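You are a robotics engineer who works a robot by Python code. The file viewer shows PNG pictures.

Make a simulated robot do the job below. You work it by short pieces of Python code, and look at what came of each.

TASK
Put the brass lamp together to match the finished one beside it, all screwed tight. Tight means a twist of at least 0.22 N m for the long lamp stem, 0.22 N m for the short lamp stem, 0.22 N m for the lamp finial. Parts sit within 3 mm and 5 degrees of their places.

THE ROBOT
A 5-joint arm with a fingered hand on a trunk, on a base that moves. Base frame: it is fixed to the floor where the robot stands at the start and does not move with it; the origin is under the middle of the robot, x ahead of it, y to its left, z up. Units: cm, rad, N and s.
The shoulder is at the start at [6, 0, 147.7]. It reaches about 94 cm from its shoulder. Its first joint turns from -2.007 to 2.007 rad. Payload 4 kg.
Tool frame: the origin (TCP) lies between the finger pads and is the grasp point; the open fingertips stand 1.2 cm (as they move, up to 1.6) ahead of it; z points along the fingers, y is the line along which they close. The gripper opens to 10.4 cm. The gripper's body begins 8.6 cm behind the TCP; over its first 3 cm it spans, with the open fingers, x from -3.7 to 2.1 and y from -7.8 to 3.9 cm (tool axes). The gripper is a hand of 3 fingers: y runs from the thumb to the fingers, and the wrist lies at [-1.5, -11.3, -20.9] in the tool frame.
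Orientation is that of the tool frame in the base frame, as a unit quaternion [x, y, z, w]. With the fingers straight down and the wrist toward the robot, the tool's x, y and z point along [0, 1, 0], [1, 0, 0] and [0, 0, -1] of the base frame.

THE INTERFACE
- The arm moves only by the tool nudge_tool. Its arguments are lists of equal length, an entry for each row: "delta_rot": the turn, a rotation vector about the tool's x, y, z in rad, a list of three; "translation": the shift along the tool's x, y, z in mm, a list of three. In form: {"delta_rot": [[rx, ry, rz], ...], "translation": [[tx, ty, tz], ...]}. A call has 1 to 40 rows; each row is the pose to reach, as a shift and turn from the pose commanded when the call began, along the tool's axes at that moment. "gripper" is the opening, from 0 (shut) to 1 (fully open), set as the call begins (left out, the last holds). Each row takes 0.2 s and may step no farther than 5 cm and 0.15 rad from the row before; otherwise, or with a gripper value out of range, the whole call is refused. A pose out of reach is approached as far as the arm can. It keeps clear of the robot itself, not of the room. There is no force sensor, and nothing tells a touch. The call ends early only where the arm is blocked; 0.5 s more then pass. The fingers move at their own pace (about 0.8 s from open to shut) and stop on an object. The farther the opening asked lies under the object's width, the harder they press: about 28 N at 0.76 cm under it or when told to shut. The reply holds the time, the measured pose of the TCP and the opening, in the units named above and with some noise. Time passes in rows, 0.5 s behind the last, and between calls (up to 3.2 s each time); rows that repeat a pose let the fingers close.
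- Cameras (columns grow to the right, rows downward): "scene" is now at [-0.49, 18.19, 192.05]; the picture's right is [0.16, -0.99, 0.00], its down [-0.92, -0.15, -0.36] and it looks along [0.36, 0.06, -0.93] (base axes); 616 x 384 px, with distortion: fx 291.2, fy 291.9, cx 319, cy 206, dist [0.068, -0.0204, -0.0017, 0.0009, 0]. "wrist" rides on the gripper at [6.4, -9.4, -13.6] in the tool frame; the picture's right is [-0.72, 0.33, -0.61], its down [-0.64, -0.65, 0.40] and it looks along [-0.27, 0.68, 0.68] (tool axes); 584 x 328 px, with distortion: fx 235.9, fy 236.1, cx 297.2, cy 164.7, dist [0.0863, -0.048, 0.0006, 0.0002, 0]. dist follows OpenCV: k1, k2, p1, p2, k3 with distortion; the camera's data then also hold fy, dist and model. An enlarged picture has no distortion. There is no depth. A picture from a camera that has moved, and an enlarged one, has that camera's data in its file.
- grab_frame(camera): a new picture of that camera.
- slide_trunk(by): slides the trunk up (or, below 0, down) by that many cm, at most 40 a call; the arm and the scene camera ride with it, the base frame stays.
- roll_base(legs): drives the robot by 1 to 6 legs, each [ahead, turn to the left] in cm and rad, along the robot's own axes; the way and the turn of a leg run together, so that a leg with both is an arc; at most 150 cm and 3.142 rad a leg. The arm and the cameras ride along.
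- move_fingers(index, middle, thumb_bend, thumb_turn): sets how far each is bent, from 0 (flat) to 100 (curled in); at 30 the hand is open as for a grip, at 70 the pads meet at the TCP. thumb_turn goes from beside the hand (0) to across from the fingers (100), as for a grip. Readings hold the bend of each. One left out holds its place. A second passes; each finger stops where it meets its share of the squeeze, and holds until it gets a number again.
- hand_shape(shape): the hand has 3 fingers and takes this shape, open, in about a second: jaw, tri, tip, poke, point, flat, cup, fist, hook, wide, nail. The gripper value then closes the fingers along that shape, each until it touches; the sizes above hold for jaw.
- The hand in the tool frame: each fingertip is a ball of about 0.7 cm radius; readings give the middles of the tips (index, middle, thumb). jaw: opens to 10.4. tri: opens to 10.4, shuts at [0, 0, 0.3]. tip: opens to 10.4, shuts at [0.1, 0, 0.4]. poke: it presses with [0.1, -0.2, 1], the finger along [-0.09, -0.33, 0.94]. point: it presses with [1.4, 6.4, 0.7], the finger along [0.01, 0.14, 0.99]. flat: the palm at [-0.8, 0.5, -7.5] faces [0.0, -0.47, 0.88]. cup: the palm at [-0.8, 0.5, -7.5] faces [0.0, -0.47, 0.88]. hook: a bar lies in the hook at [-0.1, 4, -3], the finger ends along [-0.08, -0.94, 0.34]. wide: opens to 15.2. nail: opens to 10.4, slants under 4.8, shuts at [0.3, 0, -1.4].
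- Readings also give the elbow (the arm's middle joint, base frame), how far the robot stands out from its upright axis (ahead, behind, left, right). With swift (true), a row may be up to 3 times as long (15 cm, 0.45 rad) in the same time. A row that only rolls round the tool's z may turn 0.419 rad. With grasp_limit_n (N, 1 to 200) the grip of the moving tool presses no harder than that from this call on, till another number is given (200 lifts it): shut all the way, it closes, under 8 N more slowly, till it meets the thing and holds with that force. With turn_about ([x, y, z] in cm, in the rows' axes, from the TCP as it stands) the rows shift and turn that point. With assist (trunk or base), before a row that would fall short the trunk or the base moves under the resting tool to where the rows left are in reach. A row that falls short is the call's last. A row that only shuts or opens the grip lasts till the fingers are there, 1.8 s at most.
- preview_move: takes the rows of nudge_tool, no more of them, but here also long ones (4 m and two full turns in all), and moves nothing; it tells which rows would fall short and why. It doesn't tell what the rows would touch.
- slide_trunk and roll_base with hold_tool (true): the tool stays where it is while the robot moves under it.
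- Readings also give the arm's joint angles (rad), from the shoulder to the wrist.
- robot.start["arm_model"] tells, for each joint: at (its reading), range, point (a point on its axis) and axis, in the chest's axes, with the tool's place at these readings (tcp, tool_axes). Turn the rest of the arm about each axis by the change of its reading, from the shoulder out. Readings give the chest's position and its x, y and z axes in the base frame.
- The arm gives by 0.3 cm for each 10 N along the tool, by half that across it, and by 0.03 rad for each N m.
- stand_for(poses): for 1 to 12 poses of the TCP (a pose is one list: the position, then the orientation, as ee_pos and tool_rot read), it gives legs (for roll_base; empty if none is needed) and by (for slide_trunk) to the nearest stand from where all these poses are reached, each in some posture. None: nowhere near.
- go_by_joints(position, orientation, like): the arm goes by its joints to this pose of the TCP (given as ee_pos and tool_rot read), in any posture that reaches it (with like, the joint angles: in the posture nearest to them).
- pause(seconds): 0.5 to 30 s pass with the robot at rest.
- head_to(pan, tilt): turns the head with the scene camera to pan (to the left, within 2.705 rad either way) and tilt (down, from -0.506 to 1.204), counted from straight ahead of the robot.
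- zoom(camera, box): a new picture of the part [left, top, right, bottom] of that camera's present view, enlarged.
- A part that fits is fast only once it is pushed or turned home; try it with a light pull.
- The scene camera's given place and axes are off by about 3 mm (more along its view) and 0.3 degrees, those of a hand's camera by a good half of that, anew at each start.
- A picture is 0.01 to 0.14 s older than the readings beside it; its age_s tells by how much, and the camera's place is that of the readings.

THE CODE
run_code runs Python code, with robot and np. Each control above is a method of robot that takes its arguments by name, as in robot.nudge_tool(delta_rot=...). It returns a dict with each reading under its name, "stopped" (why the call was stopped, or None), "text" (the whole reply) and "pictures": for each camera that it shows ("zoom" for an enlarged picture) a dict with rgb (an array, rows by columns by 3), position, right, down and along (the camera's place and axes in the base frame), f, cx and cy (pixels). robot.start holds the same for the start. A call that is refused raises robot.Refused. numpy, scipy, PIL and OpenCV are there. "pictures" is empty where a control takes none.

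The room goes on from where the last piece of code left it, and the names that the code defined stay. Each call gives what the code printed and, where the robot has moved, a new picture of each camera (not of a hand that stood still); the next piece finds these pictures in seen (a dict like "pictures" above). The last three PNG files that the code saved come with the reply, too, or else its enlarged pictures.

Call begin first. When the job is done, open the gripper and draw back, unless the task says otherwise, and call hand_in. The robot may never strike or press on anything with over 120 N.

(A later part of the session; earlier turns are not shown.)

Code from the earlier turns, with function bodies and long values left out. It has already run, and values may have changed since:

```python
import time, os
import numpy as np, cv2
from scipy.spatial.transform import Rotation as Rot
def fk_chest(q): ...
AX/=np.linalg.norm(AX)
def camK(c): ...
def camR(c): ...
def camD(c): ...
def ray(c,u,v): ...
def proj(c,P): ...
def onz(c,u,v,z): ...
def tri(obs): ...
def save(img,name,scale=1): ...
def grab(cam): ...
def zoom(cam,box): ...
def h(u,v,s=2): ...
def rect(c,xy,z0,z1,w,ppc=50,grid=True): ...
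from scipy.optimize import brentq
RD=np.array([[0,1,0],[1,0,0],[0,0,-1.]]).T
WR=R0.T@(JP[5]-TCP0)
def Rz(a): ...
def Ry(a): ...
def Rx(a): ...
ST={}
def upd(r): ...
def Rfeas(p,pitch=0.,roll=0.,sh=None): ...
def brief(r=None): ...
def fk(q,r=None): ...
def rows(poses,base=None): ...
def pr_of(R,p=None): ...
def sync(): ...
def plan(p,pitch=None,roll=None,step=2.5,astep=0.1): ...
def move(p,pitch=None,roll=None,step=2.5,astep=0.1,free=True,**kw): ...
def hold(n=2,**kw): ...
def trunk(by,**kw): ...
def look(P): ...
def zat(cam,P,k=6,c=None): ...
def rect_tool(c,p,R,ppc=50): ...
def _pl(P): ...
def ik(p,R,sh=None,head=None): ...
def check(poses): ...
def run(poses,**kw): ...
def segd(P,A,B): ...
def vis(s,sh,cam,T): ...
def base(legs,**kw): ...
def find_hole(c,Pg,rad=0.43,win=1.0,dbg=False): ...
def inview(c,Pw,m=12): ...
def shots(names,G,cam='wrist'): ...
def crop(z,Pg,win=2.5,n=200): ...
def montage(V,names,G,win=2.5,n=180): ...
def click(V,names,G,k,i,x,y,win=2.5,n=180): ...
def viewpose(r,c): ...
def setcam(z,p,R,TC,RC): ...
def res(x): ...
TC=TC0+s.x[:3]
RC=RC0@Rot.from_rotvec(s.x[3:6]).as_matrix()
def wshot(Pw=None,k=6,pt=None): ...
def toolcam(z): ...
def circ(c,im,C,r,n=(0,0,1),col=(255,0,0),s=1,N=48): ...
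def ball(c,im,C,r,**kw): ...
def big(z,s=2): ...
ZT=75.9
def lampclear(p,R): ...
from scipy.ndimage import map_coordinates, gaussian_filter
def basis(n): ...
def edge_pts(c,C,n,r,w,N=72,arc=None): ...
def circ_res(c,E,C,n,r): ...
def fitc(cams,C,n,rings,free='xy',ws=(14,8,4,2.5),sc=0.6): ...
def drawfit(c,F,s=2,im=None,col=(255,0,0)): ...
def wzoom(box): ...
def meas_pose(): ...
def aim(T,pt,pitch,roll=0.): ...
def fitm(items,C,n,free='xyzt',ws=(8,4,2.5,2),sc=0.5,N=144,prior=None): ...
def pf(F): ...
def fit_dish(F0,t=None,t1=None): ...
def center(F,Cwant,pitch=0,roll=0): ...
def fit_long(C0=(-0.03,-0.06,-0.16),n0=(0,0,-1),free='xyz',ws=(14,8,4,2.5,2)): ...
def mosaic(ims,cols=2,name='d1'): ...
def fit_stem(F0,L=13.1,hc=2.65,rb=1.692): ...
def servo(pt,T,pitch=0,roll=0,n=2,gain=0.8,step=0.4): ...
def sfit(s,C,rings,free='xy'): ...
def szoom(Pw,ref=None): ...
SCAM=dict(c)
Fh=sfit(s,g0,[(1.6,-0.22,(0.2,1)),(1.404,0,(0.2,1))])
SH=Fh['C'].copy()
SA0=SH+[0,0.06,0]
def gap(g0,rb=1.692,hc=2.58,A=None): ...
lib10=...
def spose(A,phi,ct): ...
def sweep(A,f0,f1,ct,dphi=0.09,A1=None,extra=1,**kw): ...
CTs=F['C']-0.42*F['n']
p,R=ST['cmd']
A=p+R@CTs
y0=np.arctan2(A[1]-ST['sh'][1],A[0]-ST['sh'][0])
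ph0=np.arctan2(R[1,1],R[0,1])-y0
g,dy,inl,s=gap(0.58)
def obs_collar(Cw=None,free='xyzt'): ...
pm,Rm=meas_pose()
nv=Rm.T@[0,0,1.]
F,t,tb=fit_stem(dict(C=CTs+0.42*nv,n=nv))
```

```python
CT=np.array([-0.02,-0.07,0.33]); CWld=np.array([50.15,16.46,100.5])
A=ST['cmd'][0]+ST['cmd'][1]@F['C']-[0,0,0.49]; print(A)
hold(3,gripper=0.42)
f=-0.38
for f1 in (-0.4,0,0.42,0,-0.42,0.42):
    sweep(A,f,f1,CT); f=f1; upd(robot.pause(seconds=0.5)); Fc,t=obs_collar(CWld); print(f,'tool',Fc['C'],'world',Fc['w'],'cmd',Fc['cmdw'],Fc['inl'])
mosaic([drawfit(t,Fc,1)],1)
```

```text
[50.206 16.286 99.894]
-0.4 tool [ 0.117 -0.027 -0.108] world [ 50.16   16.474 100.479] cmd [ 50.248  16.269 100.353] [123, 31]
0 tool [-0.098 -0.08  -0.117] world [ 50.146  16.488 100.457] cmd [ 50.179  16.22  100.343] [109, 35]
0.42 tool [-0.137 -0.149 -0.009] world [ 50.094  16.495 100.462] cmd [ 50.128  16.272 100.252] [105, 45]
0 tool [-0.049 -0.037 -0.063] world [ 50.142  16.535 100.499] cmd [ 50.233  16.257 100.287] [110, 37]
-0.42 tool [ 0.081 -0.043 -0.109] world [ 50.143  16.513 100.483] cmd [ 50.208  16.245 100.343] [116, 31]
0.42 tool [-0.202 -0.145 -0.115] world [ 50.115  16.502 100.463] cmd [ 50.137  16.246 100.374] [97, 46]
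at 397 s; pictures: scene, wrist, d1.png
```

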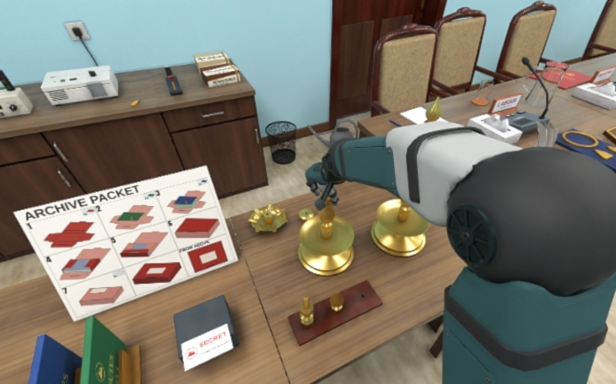

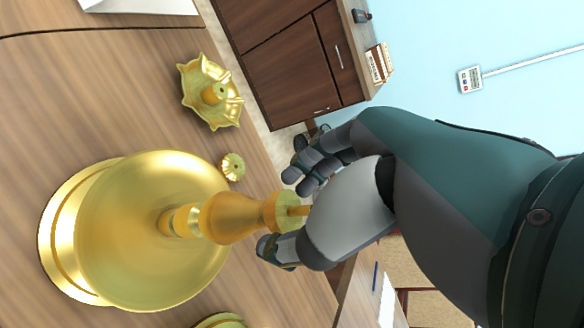

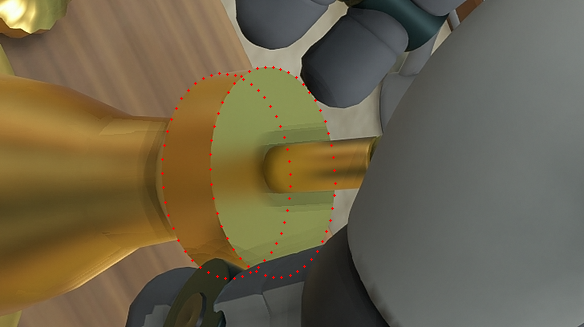

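```python
A=np.array([50.19,16.25,99.84]); PH=0.42; NS=0
def stroke(A,force=10,ph=(0.42,-0.42),gopen=0.41,down=0.04,dphi=0.085):
    hold(4,gripper=0,grasp_limit_n=force); o=ST['r']['opening']
    sweep(A,ph[0],ph[1],CT,A1=A-[0,0,down],dphi=dphi); o2=ST['r']['opening']
    hold(3,gripper=gopen)
    return o,o2
def back(A,ph=(0.42,-0.42)): sweep(A,ph[1],ph[0],CT,dphi=0.1,extra=2)
sweep(A,0.42,0.42,CT)
g=0.59
for i in range(8):
    o=stroke(A); NS+=1; g,dy,inl,s=gap(g); Fc,t=obs_collar(CWld); CWld=Fc['w']
    print(NS,o,'gap %.3f dy %.2f'%(g,dy),'collar',Fc['w'],Fc['cmdw'],ST['r']['t'])
    A[2]=99.84-(0.59-g); back(A)
mosaic([t,s])
```

```text
1 (2.88, 2.73) gap 0.578 dy 0.02 collar [ 50.232  16.495 100.44 ] [ 50.14   16.231 100.357] 403.1
2 (2.92, 2.69) gap 0.567 dy 0.02 collar [ 50.223  16.456 100.471] [ 50.168  16.279 100.387] 411.1
3 (2.63, 2.55) gap 0.551 dy 0.01 collar [ 50.176  16.511 100.454] [ 50.2    16.259 100.298] 418.9
4 (2.63, 2.57) gap 0.538 dy 0.01 collar [ 50.156  16.437 100.449] [ 50.141  16.256 100.335] 426.5
5 (2.65, 2.78) gap 0.519 dy 0.01 collar [ 50.201  16.51  100.395] [ 50.212  16.21  100.248] 434.3
6 (2.77, 2.64) gap 0.502 dy 0.02 collar [ 50.196  16.468 100.383] [ 50.147  16.224 100.269] 442.6
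7 (2.78, 2.77) gap 0.493 dy 0.02 collar [ 50.158  16.455 100.355] [ 50.153  16.215 100.295] 450.4
8 (2.61, 2.73) gap 0.475 dy 0.01 collar [ 50.124  16.481 100.344] [ 50.141  16.215 100.276] 458.5
at 461 s; pictures: scene, wrist, d1.png
```

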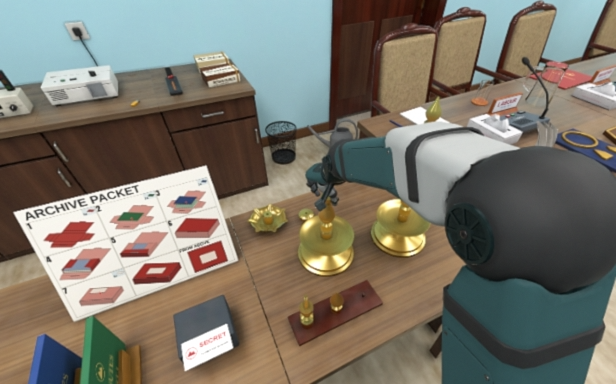

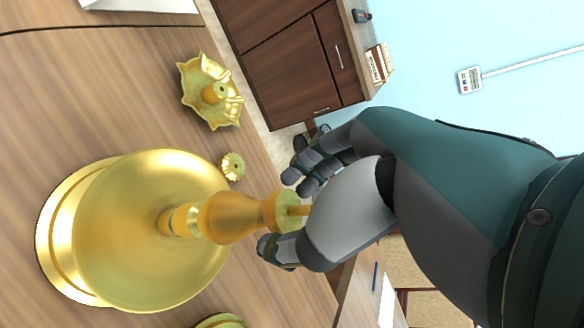

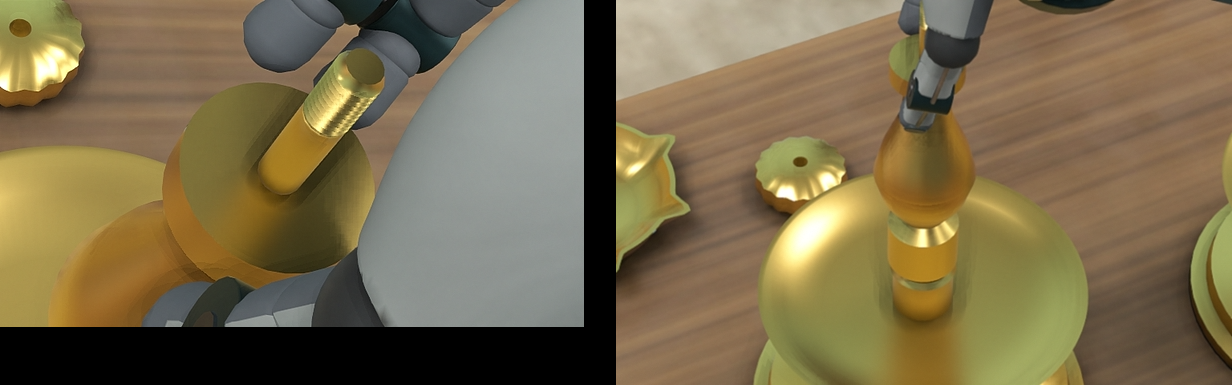

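```python
t0=time.time(); GH=[g]
for i in range(24):
    o=stroke(A); NS+=1; g,dy,inl,s=gap(g); GH.append(g)
    if i%4==3:
        Fc,t=obs_collar(CWld); CWld=Fc['w']; print(NS,o,'gap %.3f dy %.2f'%(g,dy),inl,'collar',Fc['w'],Fc['cmdw'],ST['r']['t'])
    A[2]=99.84-(0.59-g); back(A)
    if len(GH)>3 and GH[-3]-GH[-1]<0.008: print('stalled'); break
print(np.array(GH),time.time()-t0)
mosaic([big(s,2)[200:700,400:850],wshot([50,19,80],k=2.2)])
```

```text
12 (2.53, 2.47) gap 0.405 dy 0.02 [64, 67] collar [ 50.177  16.494 100.328] [ 50.138  16.297 100.183] 490.1
16 (2.79, 2.72) gap 0.340 dy 0.01 [63, 67] collar [ 50.202  16.446 100.26 ] [ 50.119  16.212 100.069] 521.9
20 (2.55, 2.87) gap 0.273 dy 0.01 [63, 67] collar [ 50.183  16.432 100.171] [ 50.095  16.223 100.124] 553.4
24 (2.71, 2.69) gap 0.209 dy 0.01 [65, 67] collar [ 50.163  16.464 100.105] [ 50.171  16.197 100.059] 585.4
28 (2.77, 2.7) gap 0.141 dy 0.01 [64, 67] collar [ 50.178  16.392 100.015] [ 50.124  16.2   100.003] 618.9
32 (2.56, 2.62) gap 0.091 dy 0.01 [63, 67] collar [50.133 16.382 99.999] [50.123 16.238 99.917] 650.2
[0.475 0.457 0.441 0.423 0.405 0.392 0.372 0.357 0.34  0.327 0.307 0.29  0.273 0.262 0.243 0.228 0.209 0.192 0.171 0.16  0.141 0.124 0.115 0.098 0.091] 274.86439204216003
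at 653 s; pictures: scene, wrist, d1.png
```

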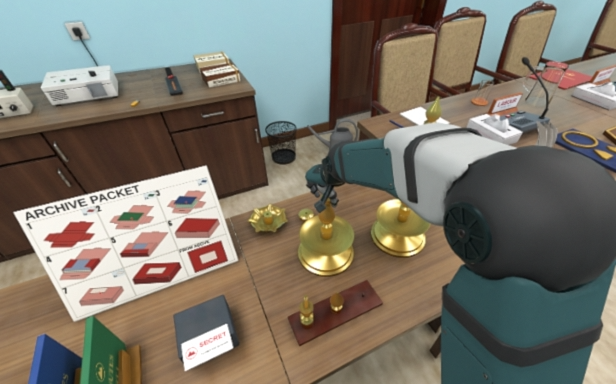

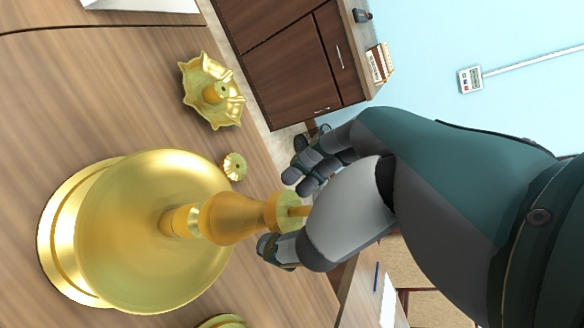

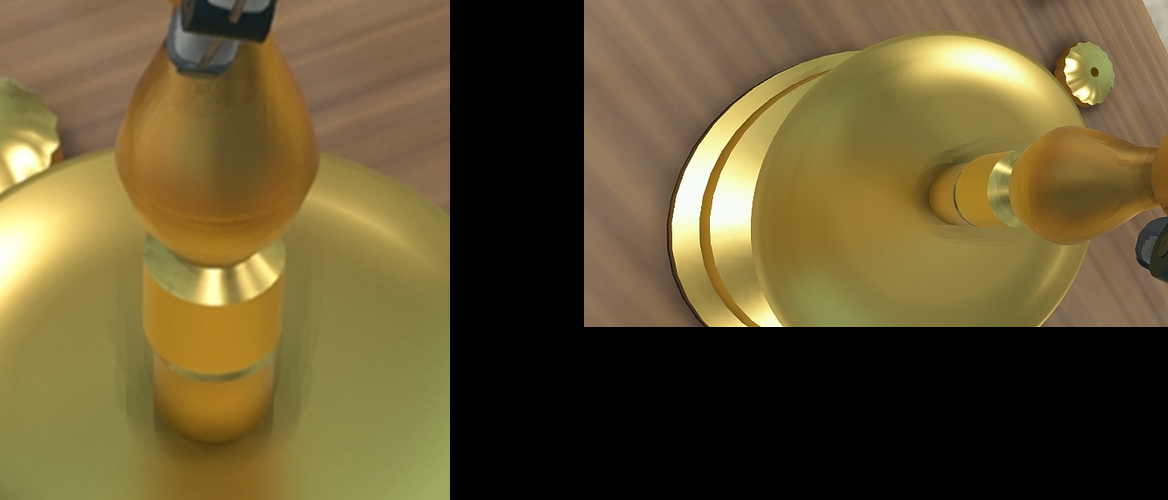

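```python
c=grab('scene'); u,v=proj(c,SH+[0,0,-6]); BBOX=[u-51.3,v-32,u+51.3,v+32]
def bz(n=2):
    zs=[zoom('scene',BBOX) for i in range(n)]; z=dict(zs[0]); z['rgb']=np.mean([q['rgb'] for q in zs],0)
    for k in('position','right','down','along'): z[k]=SCAM[k]
    return z
def diff(a,b,k=6):
    a=a['rgb'].astype(float); b=b['rgb'].astype(float); b=b*a.mean()/b.mean(); return np.clip(128+k*gaussian_filter(b-a,(0.7,0.7,0)),0,255).astype(np.uint8)
B=[bz()]
for i in range(3):
    o=stroke(A); NS+=1; g,dy,inl,s=gap(g); GH.append(g); A[2]=99.84-(0.59-g); back(A); B.append(bz()); print(NS,o,g,dy)
mosaic([B[0]['rgb'].astype(np.uint8),diff(B[0],B[1]),diff(B[1],B[2]),diff(B[2],B[3])])
```

```text
33 (2.7, 2.66) 0.08991106645791547 0.01602273474010829
34 (2.52, 2.55) 0.09089283144615479 0.01842119678355303
35 (2.67, 2.78) 0.08434810659525738 0.017751961393866367
at 676 s; pictures: scene, wrist, d1.png
```

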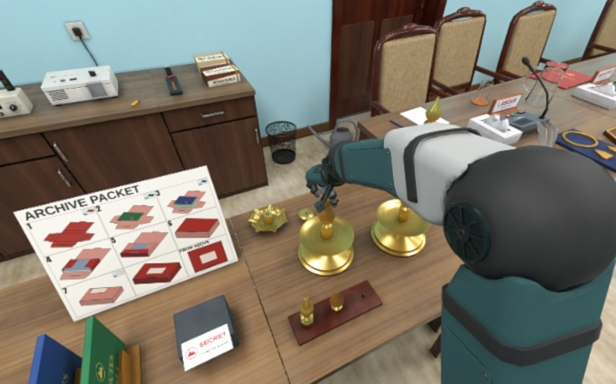

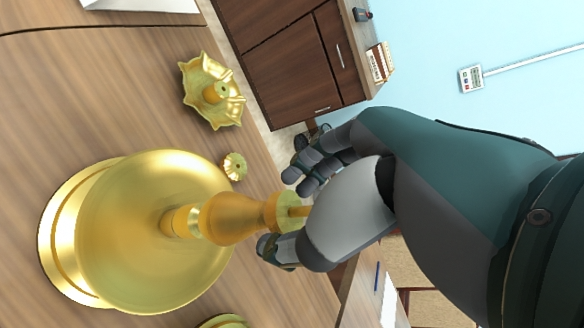

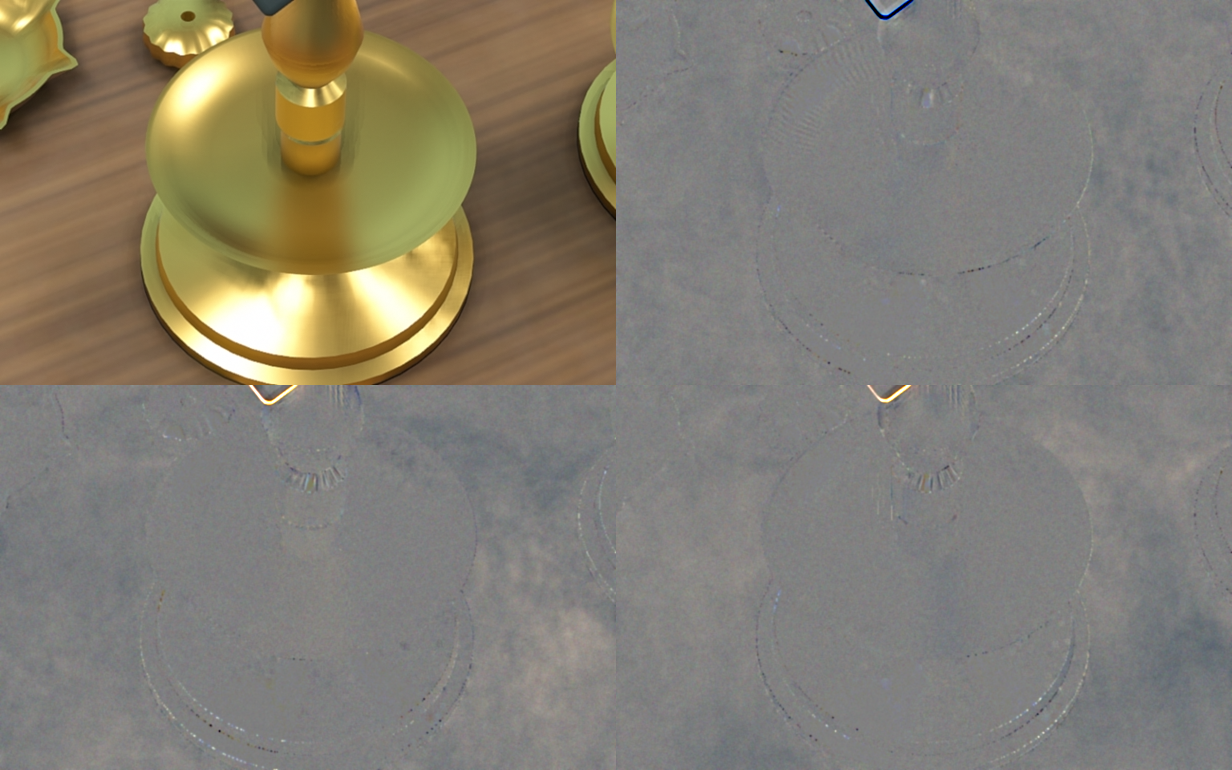

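```python
def twist_run(A,fs,closed,force=200,down=0.12,imgs=False):
    out=[]; sweep(A,ST['phi'],fs[0]+0.08,CT,extra=1); sweep(A,fs[0]+0.08,fs[0],CT,extra=2)
    if closed:
        hold(4,gripper=0,grasp_limit_n=10); hold(4,gripper=0,grasp_limit_n=force)
    Ad=A-[0,0,down]; f=fs[0]
    for f1 in fs:
        sweep(Ad,f,f1,CT,dphi=0.025,extra=3); f=f1; pm,Rm=meas_pose()
        e=Rot.from_matrix(Rm@ST['cmd'][1].T).as_rotvec(); out.append(dict(f=f,e=e,q=np.array(ST['r']['joint angles']),dp=pm-ST['cmd'][0],op=ST['r']['opening'],tips=ST['r']['fingertips'],im=bz(1) if imgs else None))
    ST['phi']=f
    return out
ST['phi']=0.42; A[:2]=[50.15,16.23]; print(A)
fs=[0.2,0.15,0.1,0.05,0.0,-0.05,-0.1,-0.15]
dry=twist_run(A,fs,False); wet=twist_run(A,fs,True,imgs=True)
for a,b in zip(dry,wet): print(a['f'],'rot',b['e']-a['e'],'q',(b['q']-a['q'])[[0,1,3,5,6]],'dp',b['dp']-a['dp'],b['op'],b['tips'])
hold(4,gripper=0.41)
mosaic([diff(wet[0]['im'],wet[k]['im'],4) for k in (2,4,6,7)])
```

```text
[50.15  16.23  99.334]
0.2 rot [ 0.    -0.004 -0.003] q [ 0.    -0.004  0.002 -0.002  0.003] dp [-0.055 -0.035  0.14 ] 2.13 [[0.94, 1.85, 0.41], [-0.82, 1.91, 0.44], [-0.05, -2.1, 0.26]]
0.15 rot [-0.001 -0.002 -0.003] q [ 0.001 -0.003  0.    -0.003  0.   ] dp [ 0.048 -0.081  0.07 ] 2.03 [[1.03, 1.77, 0.4], [-0.82, 1.91, 0.44], [-0.05, -2.1, 0.26]]
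0.1 rot [-0.007  0.     0.01 ] q [ 0.    -0.005  0.001 -0.001 -0.014] dp [-0.107 -0.029  0.146] 2.05 [[0.96, 1.72, 0.4], [-0.82, 1.91, 0.44], [-0.12, -2.13, 0.29]]
0.05 rot [-0.004 -0.005  0.008] q [-0.002 -0.005  0.001 -0.006 -0.006] dp [0.061 0.096 0.2  ] 2.04 [[0.96, 1.72, 0.4], [-0.82, 1.91, 0.44], [-0.15, -2.24, 0.23]]
0.0 rot [-0.003  0.002  0.009] q [ 0.     0.004 -0.009  0.008 -0.01 ] dp [ 0.074 -0.053  0.095] 2.06 [[0.96, 1.72, 0.4], [-0.79, 1.79, 0.41], [-0.15, -2.24, 0.23]]
-0.05 rot [-0.007 -0.001  0.008] q [ 0.    -0.001 -0.002  0.001 -0.012] dp [ 0.089 -0.128  0.165] 2.07 [[0.96, 1.72, 0.4], [-0.79, 1.79, 0.41], [-0.06, -2.21, 0.35]]
-0.1 rot [-0.01  -0.005  0.012] q [ 0.    -0.002  0.    -0.006 -0.013] dp [0.081 0.007 0.148] 2.07 [[0.96, 1.72, 0.4], [-0.79, 1.79, 0.41], [0.01, -2.21, 0.25]]
-0.15 rot [-0.009  0.002  0.013] q [-0.002  0.    -0.002  0.002 -0.014] dp [0.015 0.013 0.025] 2.09 [[0.96, 1.72, 0.4], [-0.79, 1.87, 0.28], [0.01, -2.21, 0.25]]
at 703 s; pictures: scene, wrist, d1.png
```

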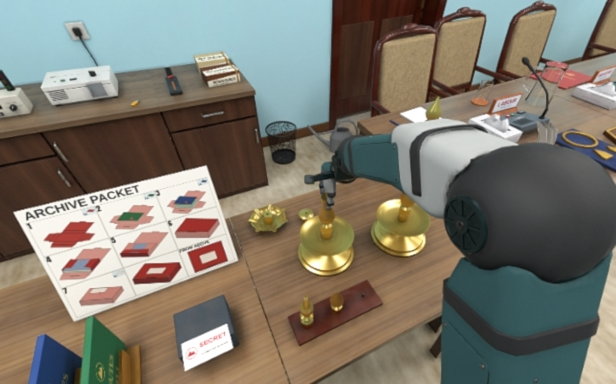

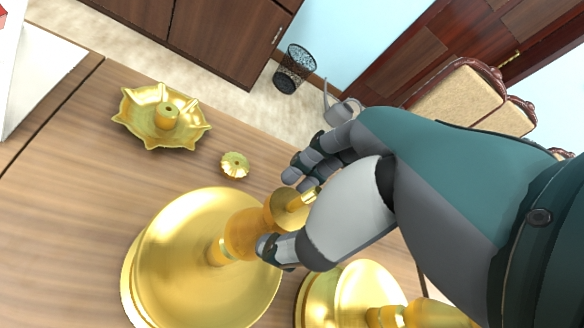

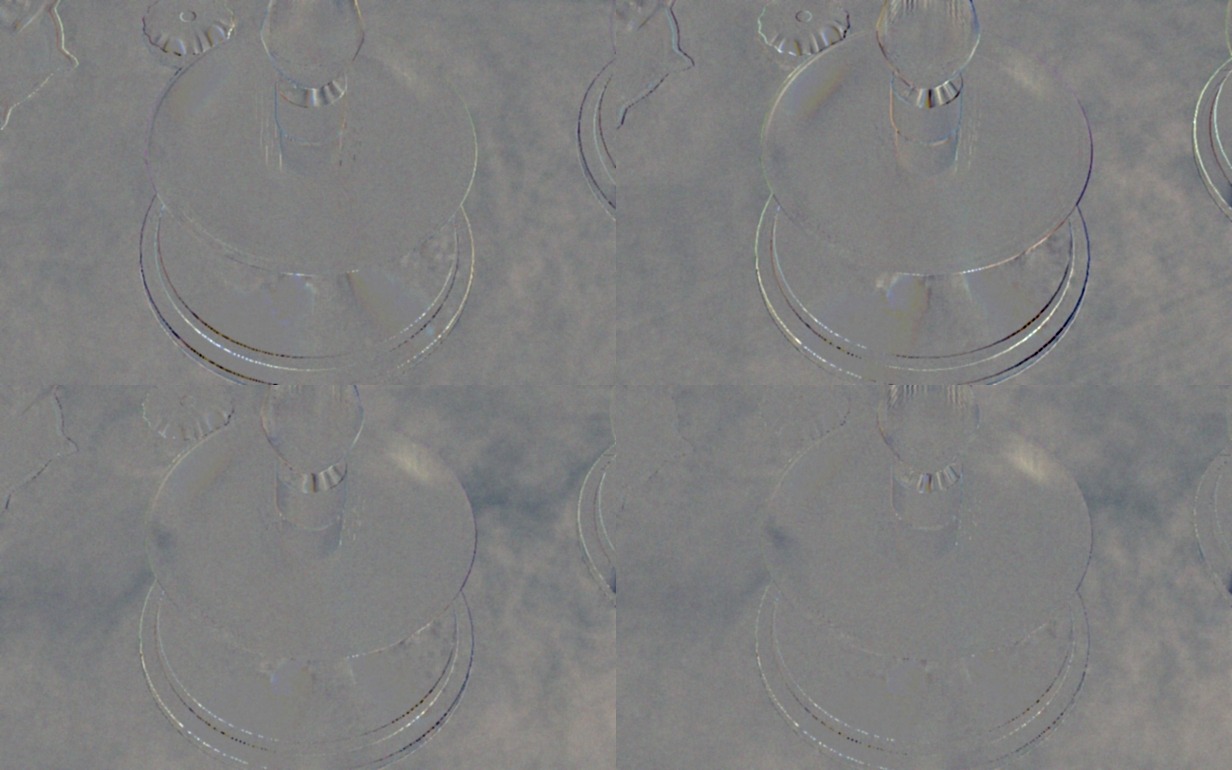

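```python
def reg(a,b,roi):
    """shift b onto a, using a patch that does not move"""
    x0,y0,x1,y1=roi; ga=a['rgb'].astype(np.float32).mean(2); gb=b['rgb'].astype(np.float32).mean(2)
    M=np.eye(2,3,dtype=np.float32); _,M=cv2.findTransformECC(ga[y0:y1,x0:x1].copy(),gb[y0:y1,x0:x1].copy(),M,cv2.MOTION_TRANSLATION,(3,50,1e-5),None,3)
    o=dict(b); o['rgb']=cv2.warpAffine(b['rgb'].astype(np.float32),M,(gb.shape[1],gb.shape[0]),flags=cv2.INTER_CUBIC|cv2.WARP_INVERSE_MAP,borderMode=cv2.BORDER_REPLICATE); return o
ims=[reg(wet[0]['im'],w['im'],(130,190,490,380)) for w in wet]
mosaic([cv2.resize(diff(ims[k],ims[k+1],7)[200:385,130:490],None,fx=1.6,fy=1.6) for k in range(7)]+[cv2.resize(wet[7]['im']['rgb'].astype(np.uint8)[200:385,130:490],None,fx=1.6,fy=1.6)],2)
```

```text
at 703 s; pictures: d1.png
```

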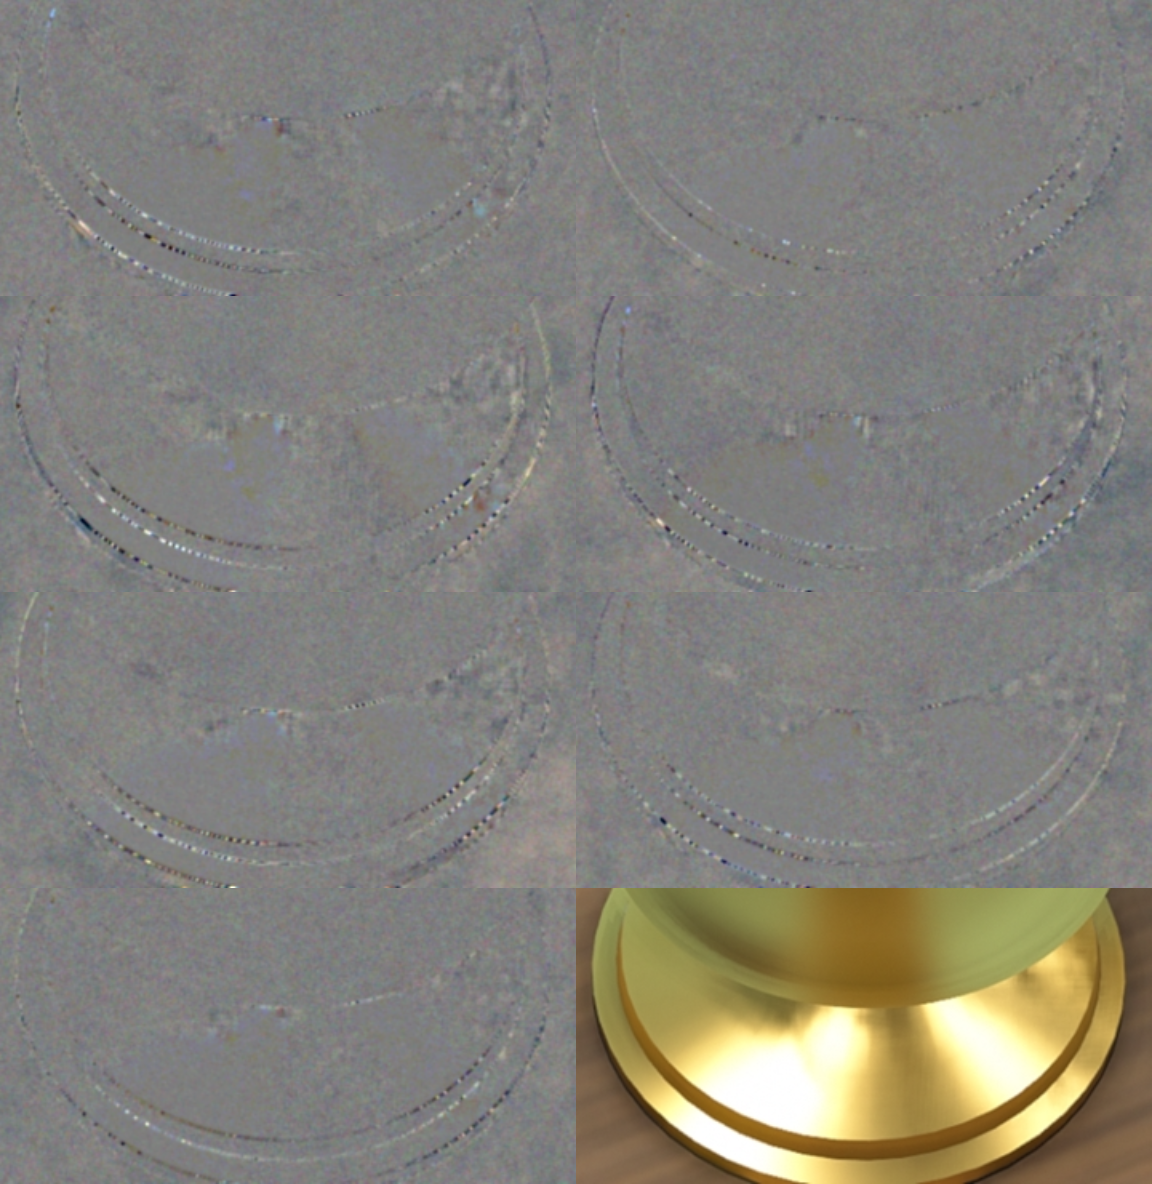

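```python
def unwrap(z,C,r0=4.5,r1=7.7,a0=-200,a1=-20):
    az=np.radians(np.arange(a0,a1,0.25)); rr=np.arange(r0,r1,0.04); Aa,Rr=np.meshgrid(az,rr)
    Pw=np.stack([C[0]+Rr*np.cos(Aa),C[1]+Rr*np.sin(Aa),ZT+1.4+(7.9-Rr)*0.55],-1); uv=proj(z,Pw.reshape(-1,3)).reshape(Aa.shape+(2,)).astype(np.float32)
    return cv2.remap(z['rgb'].astype(np.float32),uv[...,0],uv[...,1],cv2.INTER_CUBIC)
b0=B[0]; Fb=fitm([(b0,8.85,0,(-0.3,1))],[49.6,16.8,ZT+0.5],[0,0,1],'xy',ws=(8,4,2)); pf(Fb)
allims=[B[0],B[3]]+[w['im'] for w in wet]+[bz(3)]
U=[unwrap(reg(B[0],z,(130,190,490,380)),Fb['C'],a0=-290,a1=-100) for z in allims]
def hp(u): g=u[...,:2].mean(2); return gaussian_filter(g,1.2)-gaussian_filter(g,6)
Um=np.median([hp(u) for u in U],0)
save(np.vstack([U[0].clip(0,255)]+[np.dstack([np.clip(128+14*(hp(u)),0,255)]*3) for u in U]),'d1',1.3)
```

```text
C [49.778 16.721 76.4  ] n [0. 0. 1.] inl [74]
at 703 s; pictures: d1.png
```

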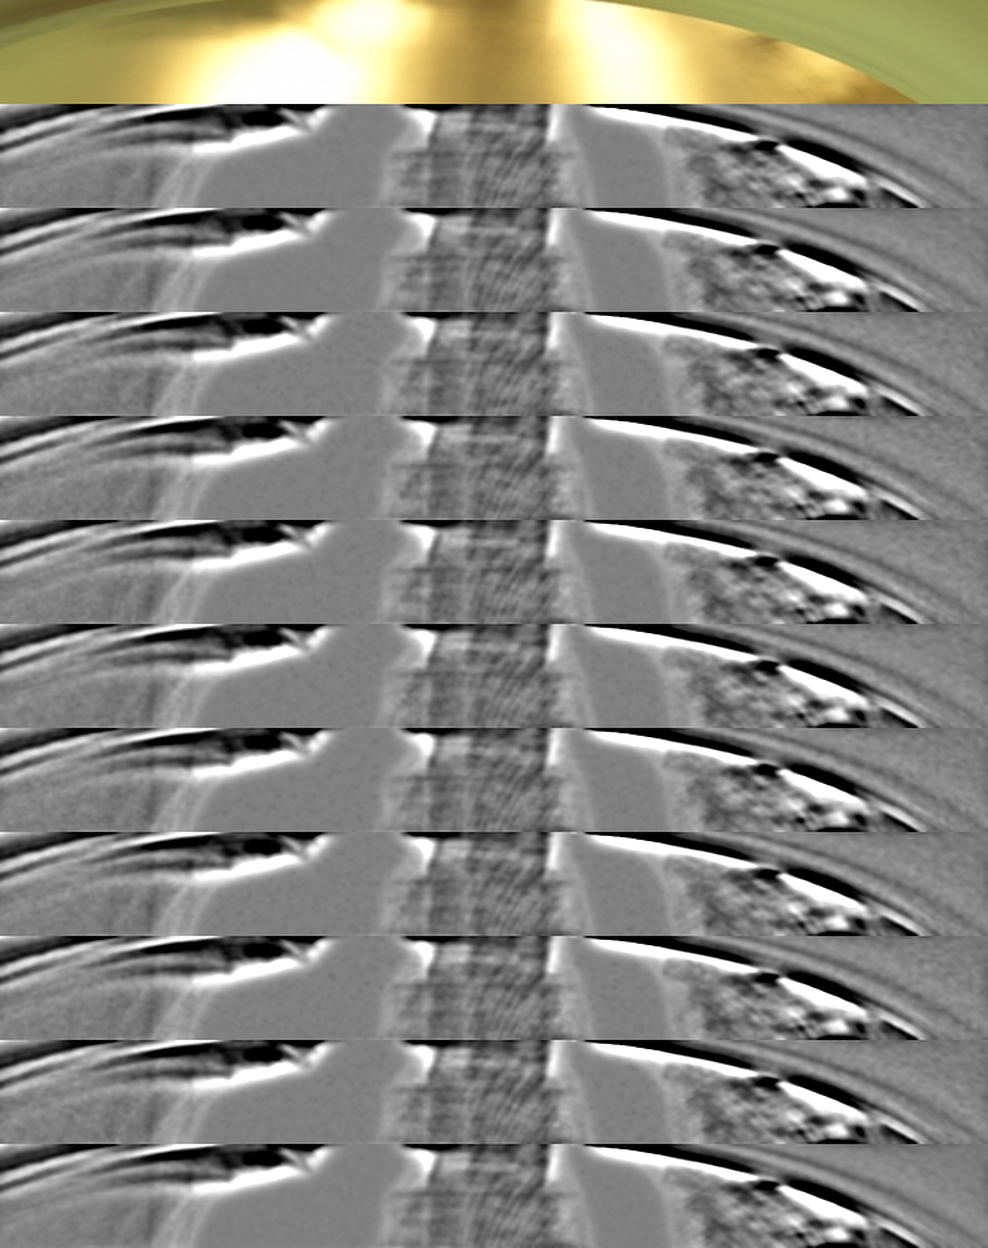

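```python
fs=[0.28,0.2,0.12,0.04,-0.04,-0.12,-0.2,-0.28]
dry=twist_run(A,fs,False)
def show(dry,wet):
    print('rz',np.array([b['e'][2]-a['e'][2] for a,b in zip(dry,wet)])*1000,'q7',np.array([b['q'][6]-a['q'][6] for a,b in zip(dry,wet)])*1000,'open',[b['op'] for b in wet][::3])
for k in range(2):
    wet=twist_run(A,fs,True); show(dry,wet); hold(4,gripper=0.41); print(gap(0.09)[:2])
    Fc,t=obs_collar(CWld); print(Fc['w'],Fc['cmdw'])
z=bz(3); u=unwrap(reg(B[0],z,(130,190,490,380)),Fb['C'],a0=-290,a1=-100)
save(np.vstack([np.dstack([np.clip(128+14*(hp(q)),0,255)]*3) for q in (U[0],u)]),'d1',1.3)
```

```text
rz [ 0.115  7.778  7.336 13.46   9.149  8.755 13.74  13.127] q7 [  0.  -4.  -8.  -9.  -6.  -3. -11. -12.] open [2.22, 2.14, 2.18]
(np.float64(0.07804100135207648), np.float64(0.01064161482306858))
[50.126 16.516 99.967] [50.097 16.182 99.998]
rz [-1.311  8.412  7.543  6.849 12.425 14.252  4.407  4.321] q7 [  2.  -6.  -7.  -4.  -9. -10.  -9. -10.] open [2.21, 2.05, 0.33]
(np.float64(-0.1272842707635391), np.float64(-0.11698961514426998))
[50.23  16.025 99.608] [50.412 15.622 99.73 ]
at 756 s; pictures: scene, wrist, d1.png
```

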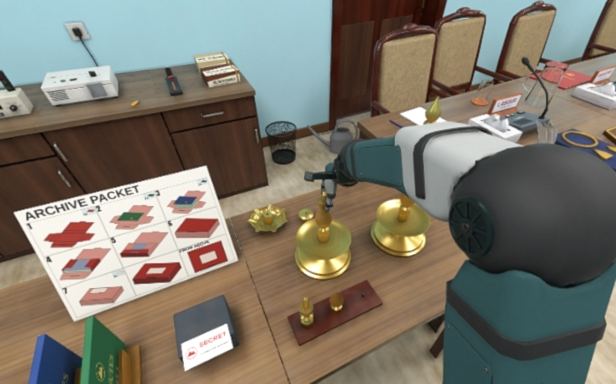

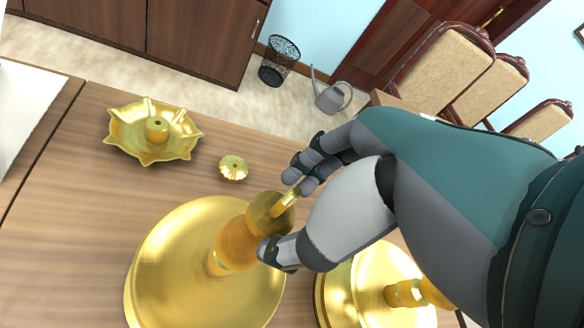

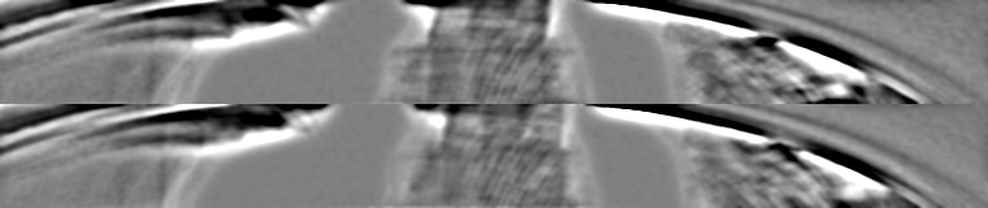

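```python
for w in wet: print(w['f'],w['op'],w['tips'],w['dp'])
t=wshot(pt=[0,0,0],k=3); s=szoom(0)
hold(4,gripper=0.6); p,R=ST['cmd']; run([(p+[0,0,d],R) for d in (1,2,3,4,5,6,6)]); brief()
move([49.5,17,106.5],0,0); upd(robot.pause(seconds=0.5))
z=wshot([49.3,17.3,100],k=3)
mosaic([t,s,z,bz(1)['rgb'].astype(np.uint8)])
```

```text
0.28 2.21 [[0.95, 1.77, 0.37], [-0.89, 1.86, 0.41], [0.03, -2.19, 0.27]] [-0.012  0.356  0.084]
0.2 2.17 [[0.88, 1.73, 0.43], [-0.89, 1.86, 0.41], [-0.14, -2.2, 0.33]] [0.019 0.399 0.006]
0.12 2.14 [[0.88, 1.73, 0.43], [-0.89, 1.86, 0.41], [-0.31, -2.19, 0.37]] [0.012 0.449 0.035]
0.04 2.05 [[1.09, 1.53, 0.43], [-0.89, 1.86, 0.41], [-0.31, -2.19, 0.37]] [0.056 0.442 0.078]
-0.04 2.08 [[0.8, 1.62, 0.45], [-0.91, 1.96, 0.3], [-0.27, -2.2, 0.16]] [0.07  0.505 0.027]
-0.12 2.11 [[0.8, 1.62, 0.45], [-0.91, 1.96, 0.3], [-0.24, -2.17, 0.37]] [0.083 0.519 0.064]
-0.2 0.33 [[1.21, 0.29, 0.29], [-0.59, 0.64, 0.19], [1.96, 0.45, -0.56]] [0.557 0.137 0.219]
-0.28 0.1 [[0.75, 0.35, 0.37], [-0.99, 0.52, 0.29], [1.65, 0.69, -0.49]] [0.494 0.01  0.319]
t 759.4 p [50.19, 16.53, 105.42] q [-0.251, 0.187, 0.0, 1.812, 0.0, 0.475, 0.297] open 6.27 tips [[0.94, 3.82, 0.41], [-0.79, 3.78, 0.45], [-0.1, -3.95, 0.31]] chest [-9.54, 33.03, 104.38]
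at 761 s; pictures: scene, wrist, d1.png
```

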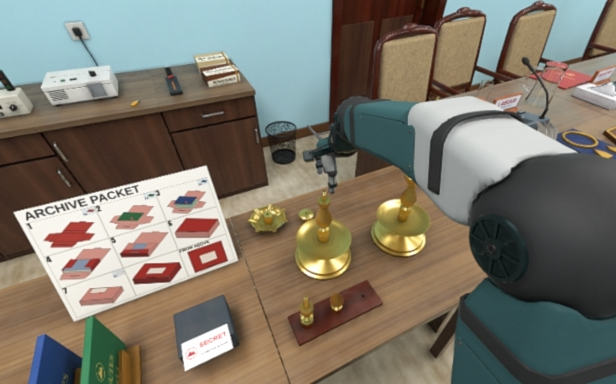

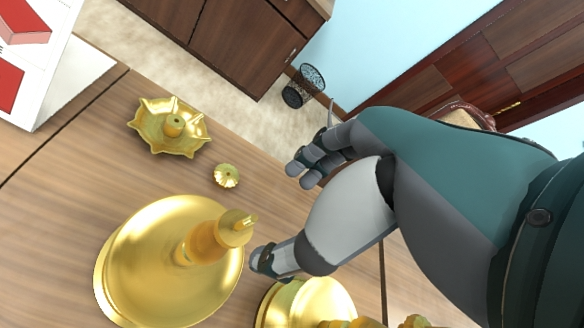

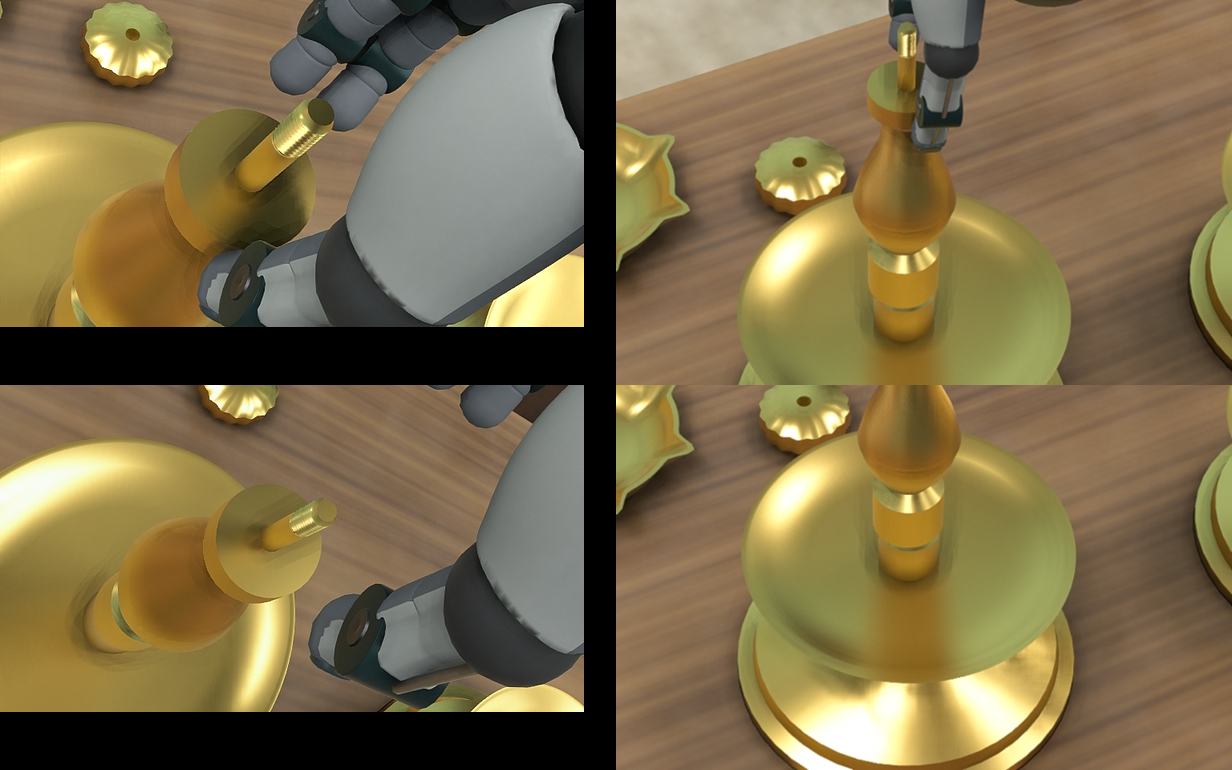

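```python
g0=onz(z,262,543-385,100.0); print(g0); L=[]; Zs=[]
for p,pi,ro in (([49,17.5,106.5],0,0),([51,16,108],-0.5,0),([50,21,108],-0.5,1.0),([48,16,110],-0.2,0)):
    move(p,pi,ro,step=1.5); upd(robot.pause(seconds=0.5)); z=wshot(g0,k=5); pm,Rm=meas_pose(); z=setcam(z,pm,Rm,TC,RC)
    F=fitm([(z,1.692,0)],g0,[0,0,1],'xy',ws=(14,8,4,2)); F2=fitm([(z,1.692,0)],F['C'],[0,0,1],'xyz',ws=(4,2)); F3=fitm([(z,0.27,3.42)],F['C'],[0,0,1],'xy',ws=(6,4,2)); print(F['C'],F['inl'],F2['C'],F3['C']); L.append(F['C']); g0=F['C']; Zs.append(drawfit(z,F,1))
print(np.mean(L,0)); mosaic(Zs)
```

```text
[ 49.257  18.157 100.   ]
[ 49.428  17.947 100.   ] [131] [ 49.422  17.953 100.016] [ 49.392  17.939 100.   ]
[ 49.516  17.92  100.   ] [124] [ 49.519  17.93  100.054] [ 49.531  17.897 100.   ]
[ 49.494  17.935 100.   ] [72] [ 49.495  17.937 100.012] [ 49.471  17.961 100.   ]
[ 49.397  17.932 100.   ] [136] [49.412 17.918 99.943] [ 49.38   17.967 100.   ]
[ 49.459  17.933 100.   ]
at 772 s; pictures: scene, wrist, d1.png
```

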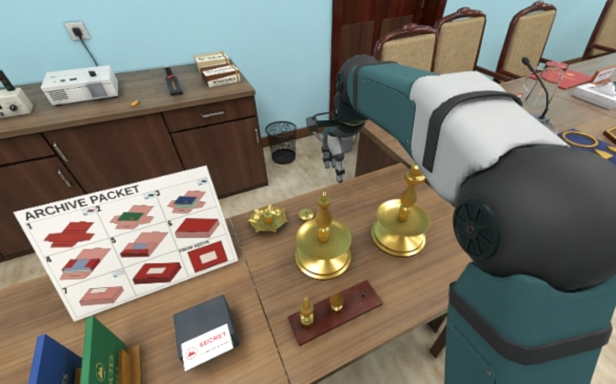

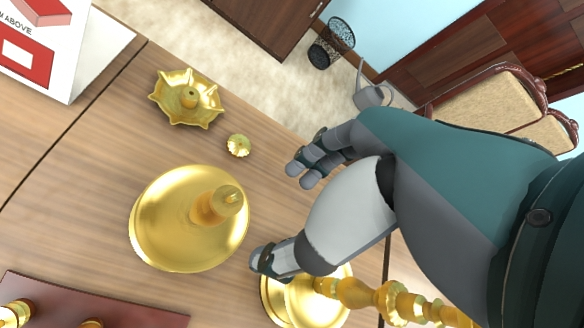

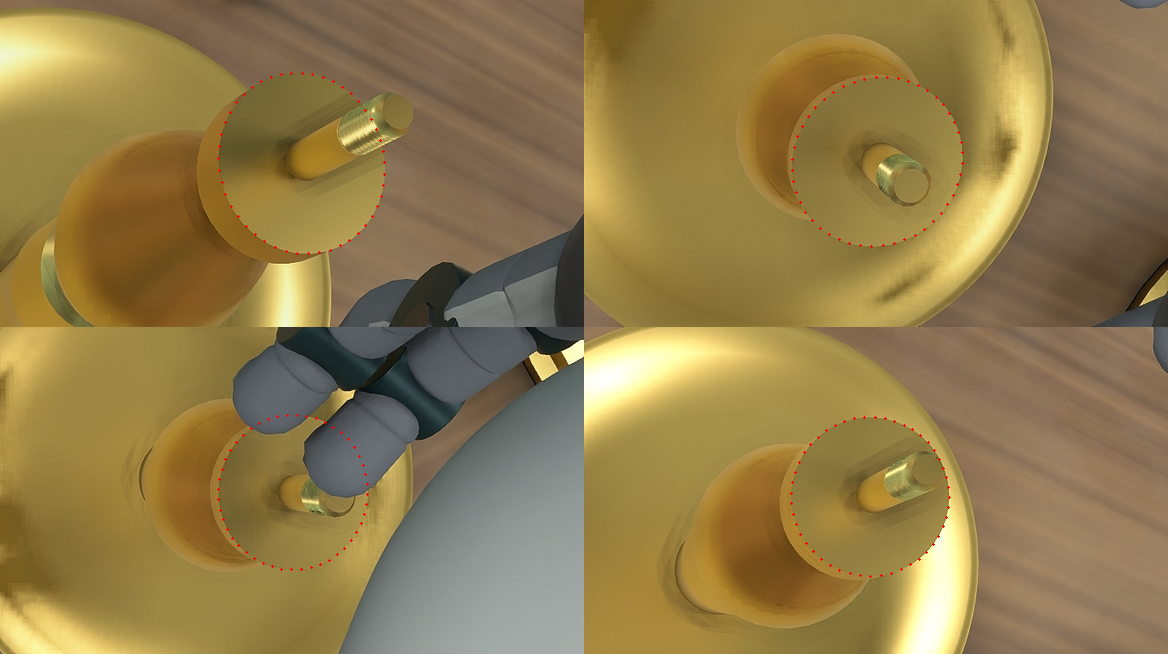

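```python
AXY=np.array([49.46,17.93]); CWld=np.array([*AXY,100.0])
def settle_on(Cw,depth,obs,f0=0.15,n=2):
    """open hand round the part; returns the grip point in the commanded frame"""
    A=np.array(Cw)-[0,0,depth]; hold(3,gripper=0.45)
    move(aim(A+[0,0,5.5],CT,0),0,0,step=1.2); move(aim(A,CT,0),0,0,step=0.8,free=False); L=[]; f=0
    for k in range(n):
        for f1 in (f0+0.08,f0,0,-f0):
            sweep(A,f,f1,CT,extra=3); f=f1
            if f1<=f0: Fc,t=obs(Cw); L.append(Fc['cmdw'])
        A=np.mean(L[-3:],0)-[0,0,depth]; print(np.array(L[-3:]).round(2).tolist())
    ST['phi']=f; return A
def twist_run(A,fs,closed,force=200,down=0.0):
    out=[]; sweep(A,ST['phi'],fs[0]+0.08,CT,extra=1); sweep(A,fs[0]+0.08,fs[0],CT,extra=2)
    if closed:
        hold(4,gripper=0,grasp_limit_n=10); hold(4,gripper=0,grasp_limit_n=force)
    Ad=A-[0,0,down]; f=fs[0]
    for f1 in fs:
        sweep(Ad,f,f1,CT,dphi=0.025,extra=3); f=f1; pm,Rm=meas_pose()
        e=Rot.from_matrix(Rm@ST['cmd'][1].T).as_rotvec(); tp=np.array(ST['r']['fingertips'])
        out.append(dict(f=f,e=e,q=np.array(ST['r']['joint angles']),dp=pm-ST['cmd'][0],op=ST['r']['opening'],tips=tp))
        if closed and (out[-1]['op']<out[0]['op']-0.35 or abs(tp[2,0])>0.45): print('grip is creeping',tp); break
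    ST['phi']=f
    return out
A=settle_on(CWld,0.46,obs_collar); print(A)
fs=[0.12,0.08,0.04,0,-0.04,-0.08,-0.12]
dry=twist_run(A,fs,False); wet=twist_run(A,fs,True,force=24); hold(4,gripper=0.45); show(dry,wet)
for a,b in zip(dry,wet): print(b['f'],b['dp']-a['dp'],b['tips'].tolist())
Fc,t=obs_collar(CWld); print(Fc['w'],Fc['cmdw']); mosaic([drawfit(t,Fc,1)],1)
```

```text
[[49.4, 17.99, 99.9], [49.47, 18.08, 99.89], [49.37, 18.11, 99.91]]
[[49.35, 18.04, 99.96], [49.37, 18.07, 100.02], [49.35, 18.13, 99.93]]
[49.357 18.081 99.508]
rz [-0.412 -0.306  1.905 10.087 11.778  9.235 13.352] q7 [ -2.   0.  -2. -13. -11.  -9.  -8.] open [2.4, 2.21, 2.23]
0.12 [-0.047  0.046  0.054] [[0.78, 1.89, 0.4], [-0.96, 2.01, 0.43], [0.02, -2.09, 0.3]]
0.08 [-0.062  0.12   0.042] [[0.91, 1.75, 0.38], [-0.96, 2.01, 0.43], [-0.07, -2.19, 0.42]]
0.04 [-0.1    0.08   0.027] [[0.97, 1.83, 0.37], [-0.74, 1.98, 0.38], [-0.07, -2.19, 0.42]]
0 [0.006 0.066 0.046] [[0.97, 1.83, 0.37], [-0.74, 1.98, 0.38], [-0.07, -2.19, 0.42]]
-0.04 [ 0.003  0.136 -0.05 ] [[0.87, 1.78, 0.37], [-0.81, 2.09, 0.4], [0.28, -2.02, 0.34]]
-0.08 [0.041 0.269 0.038] [[0.87, 1.78, 0.37], [-0.81, 2.09, 0.4], [0.16, -2.01, 0.29]]
-0.12 [0.093 0.265 0.011] [[0.87, 1.78, 0.37], [-0.81, 2.09, 0.4], [0.07, -2.03, 0.26]]
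[ 49.41   17.955 100.01 ] [49.51  18.03  99.974]
at 811 s; pictures: scene, wrist, d1.png
```

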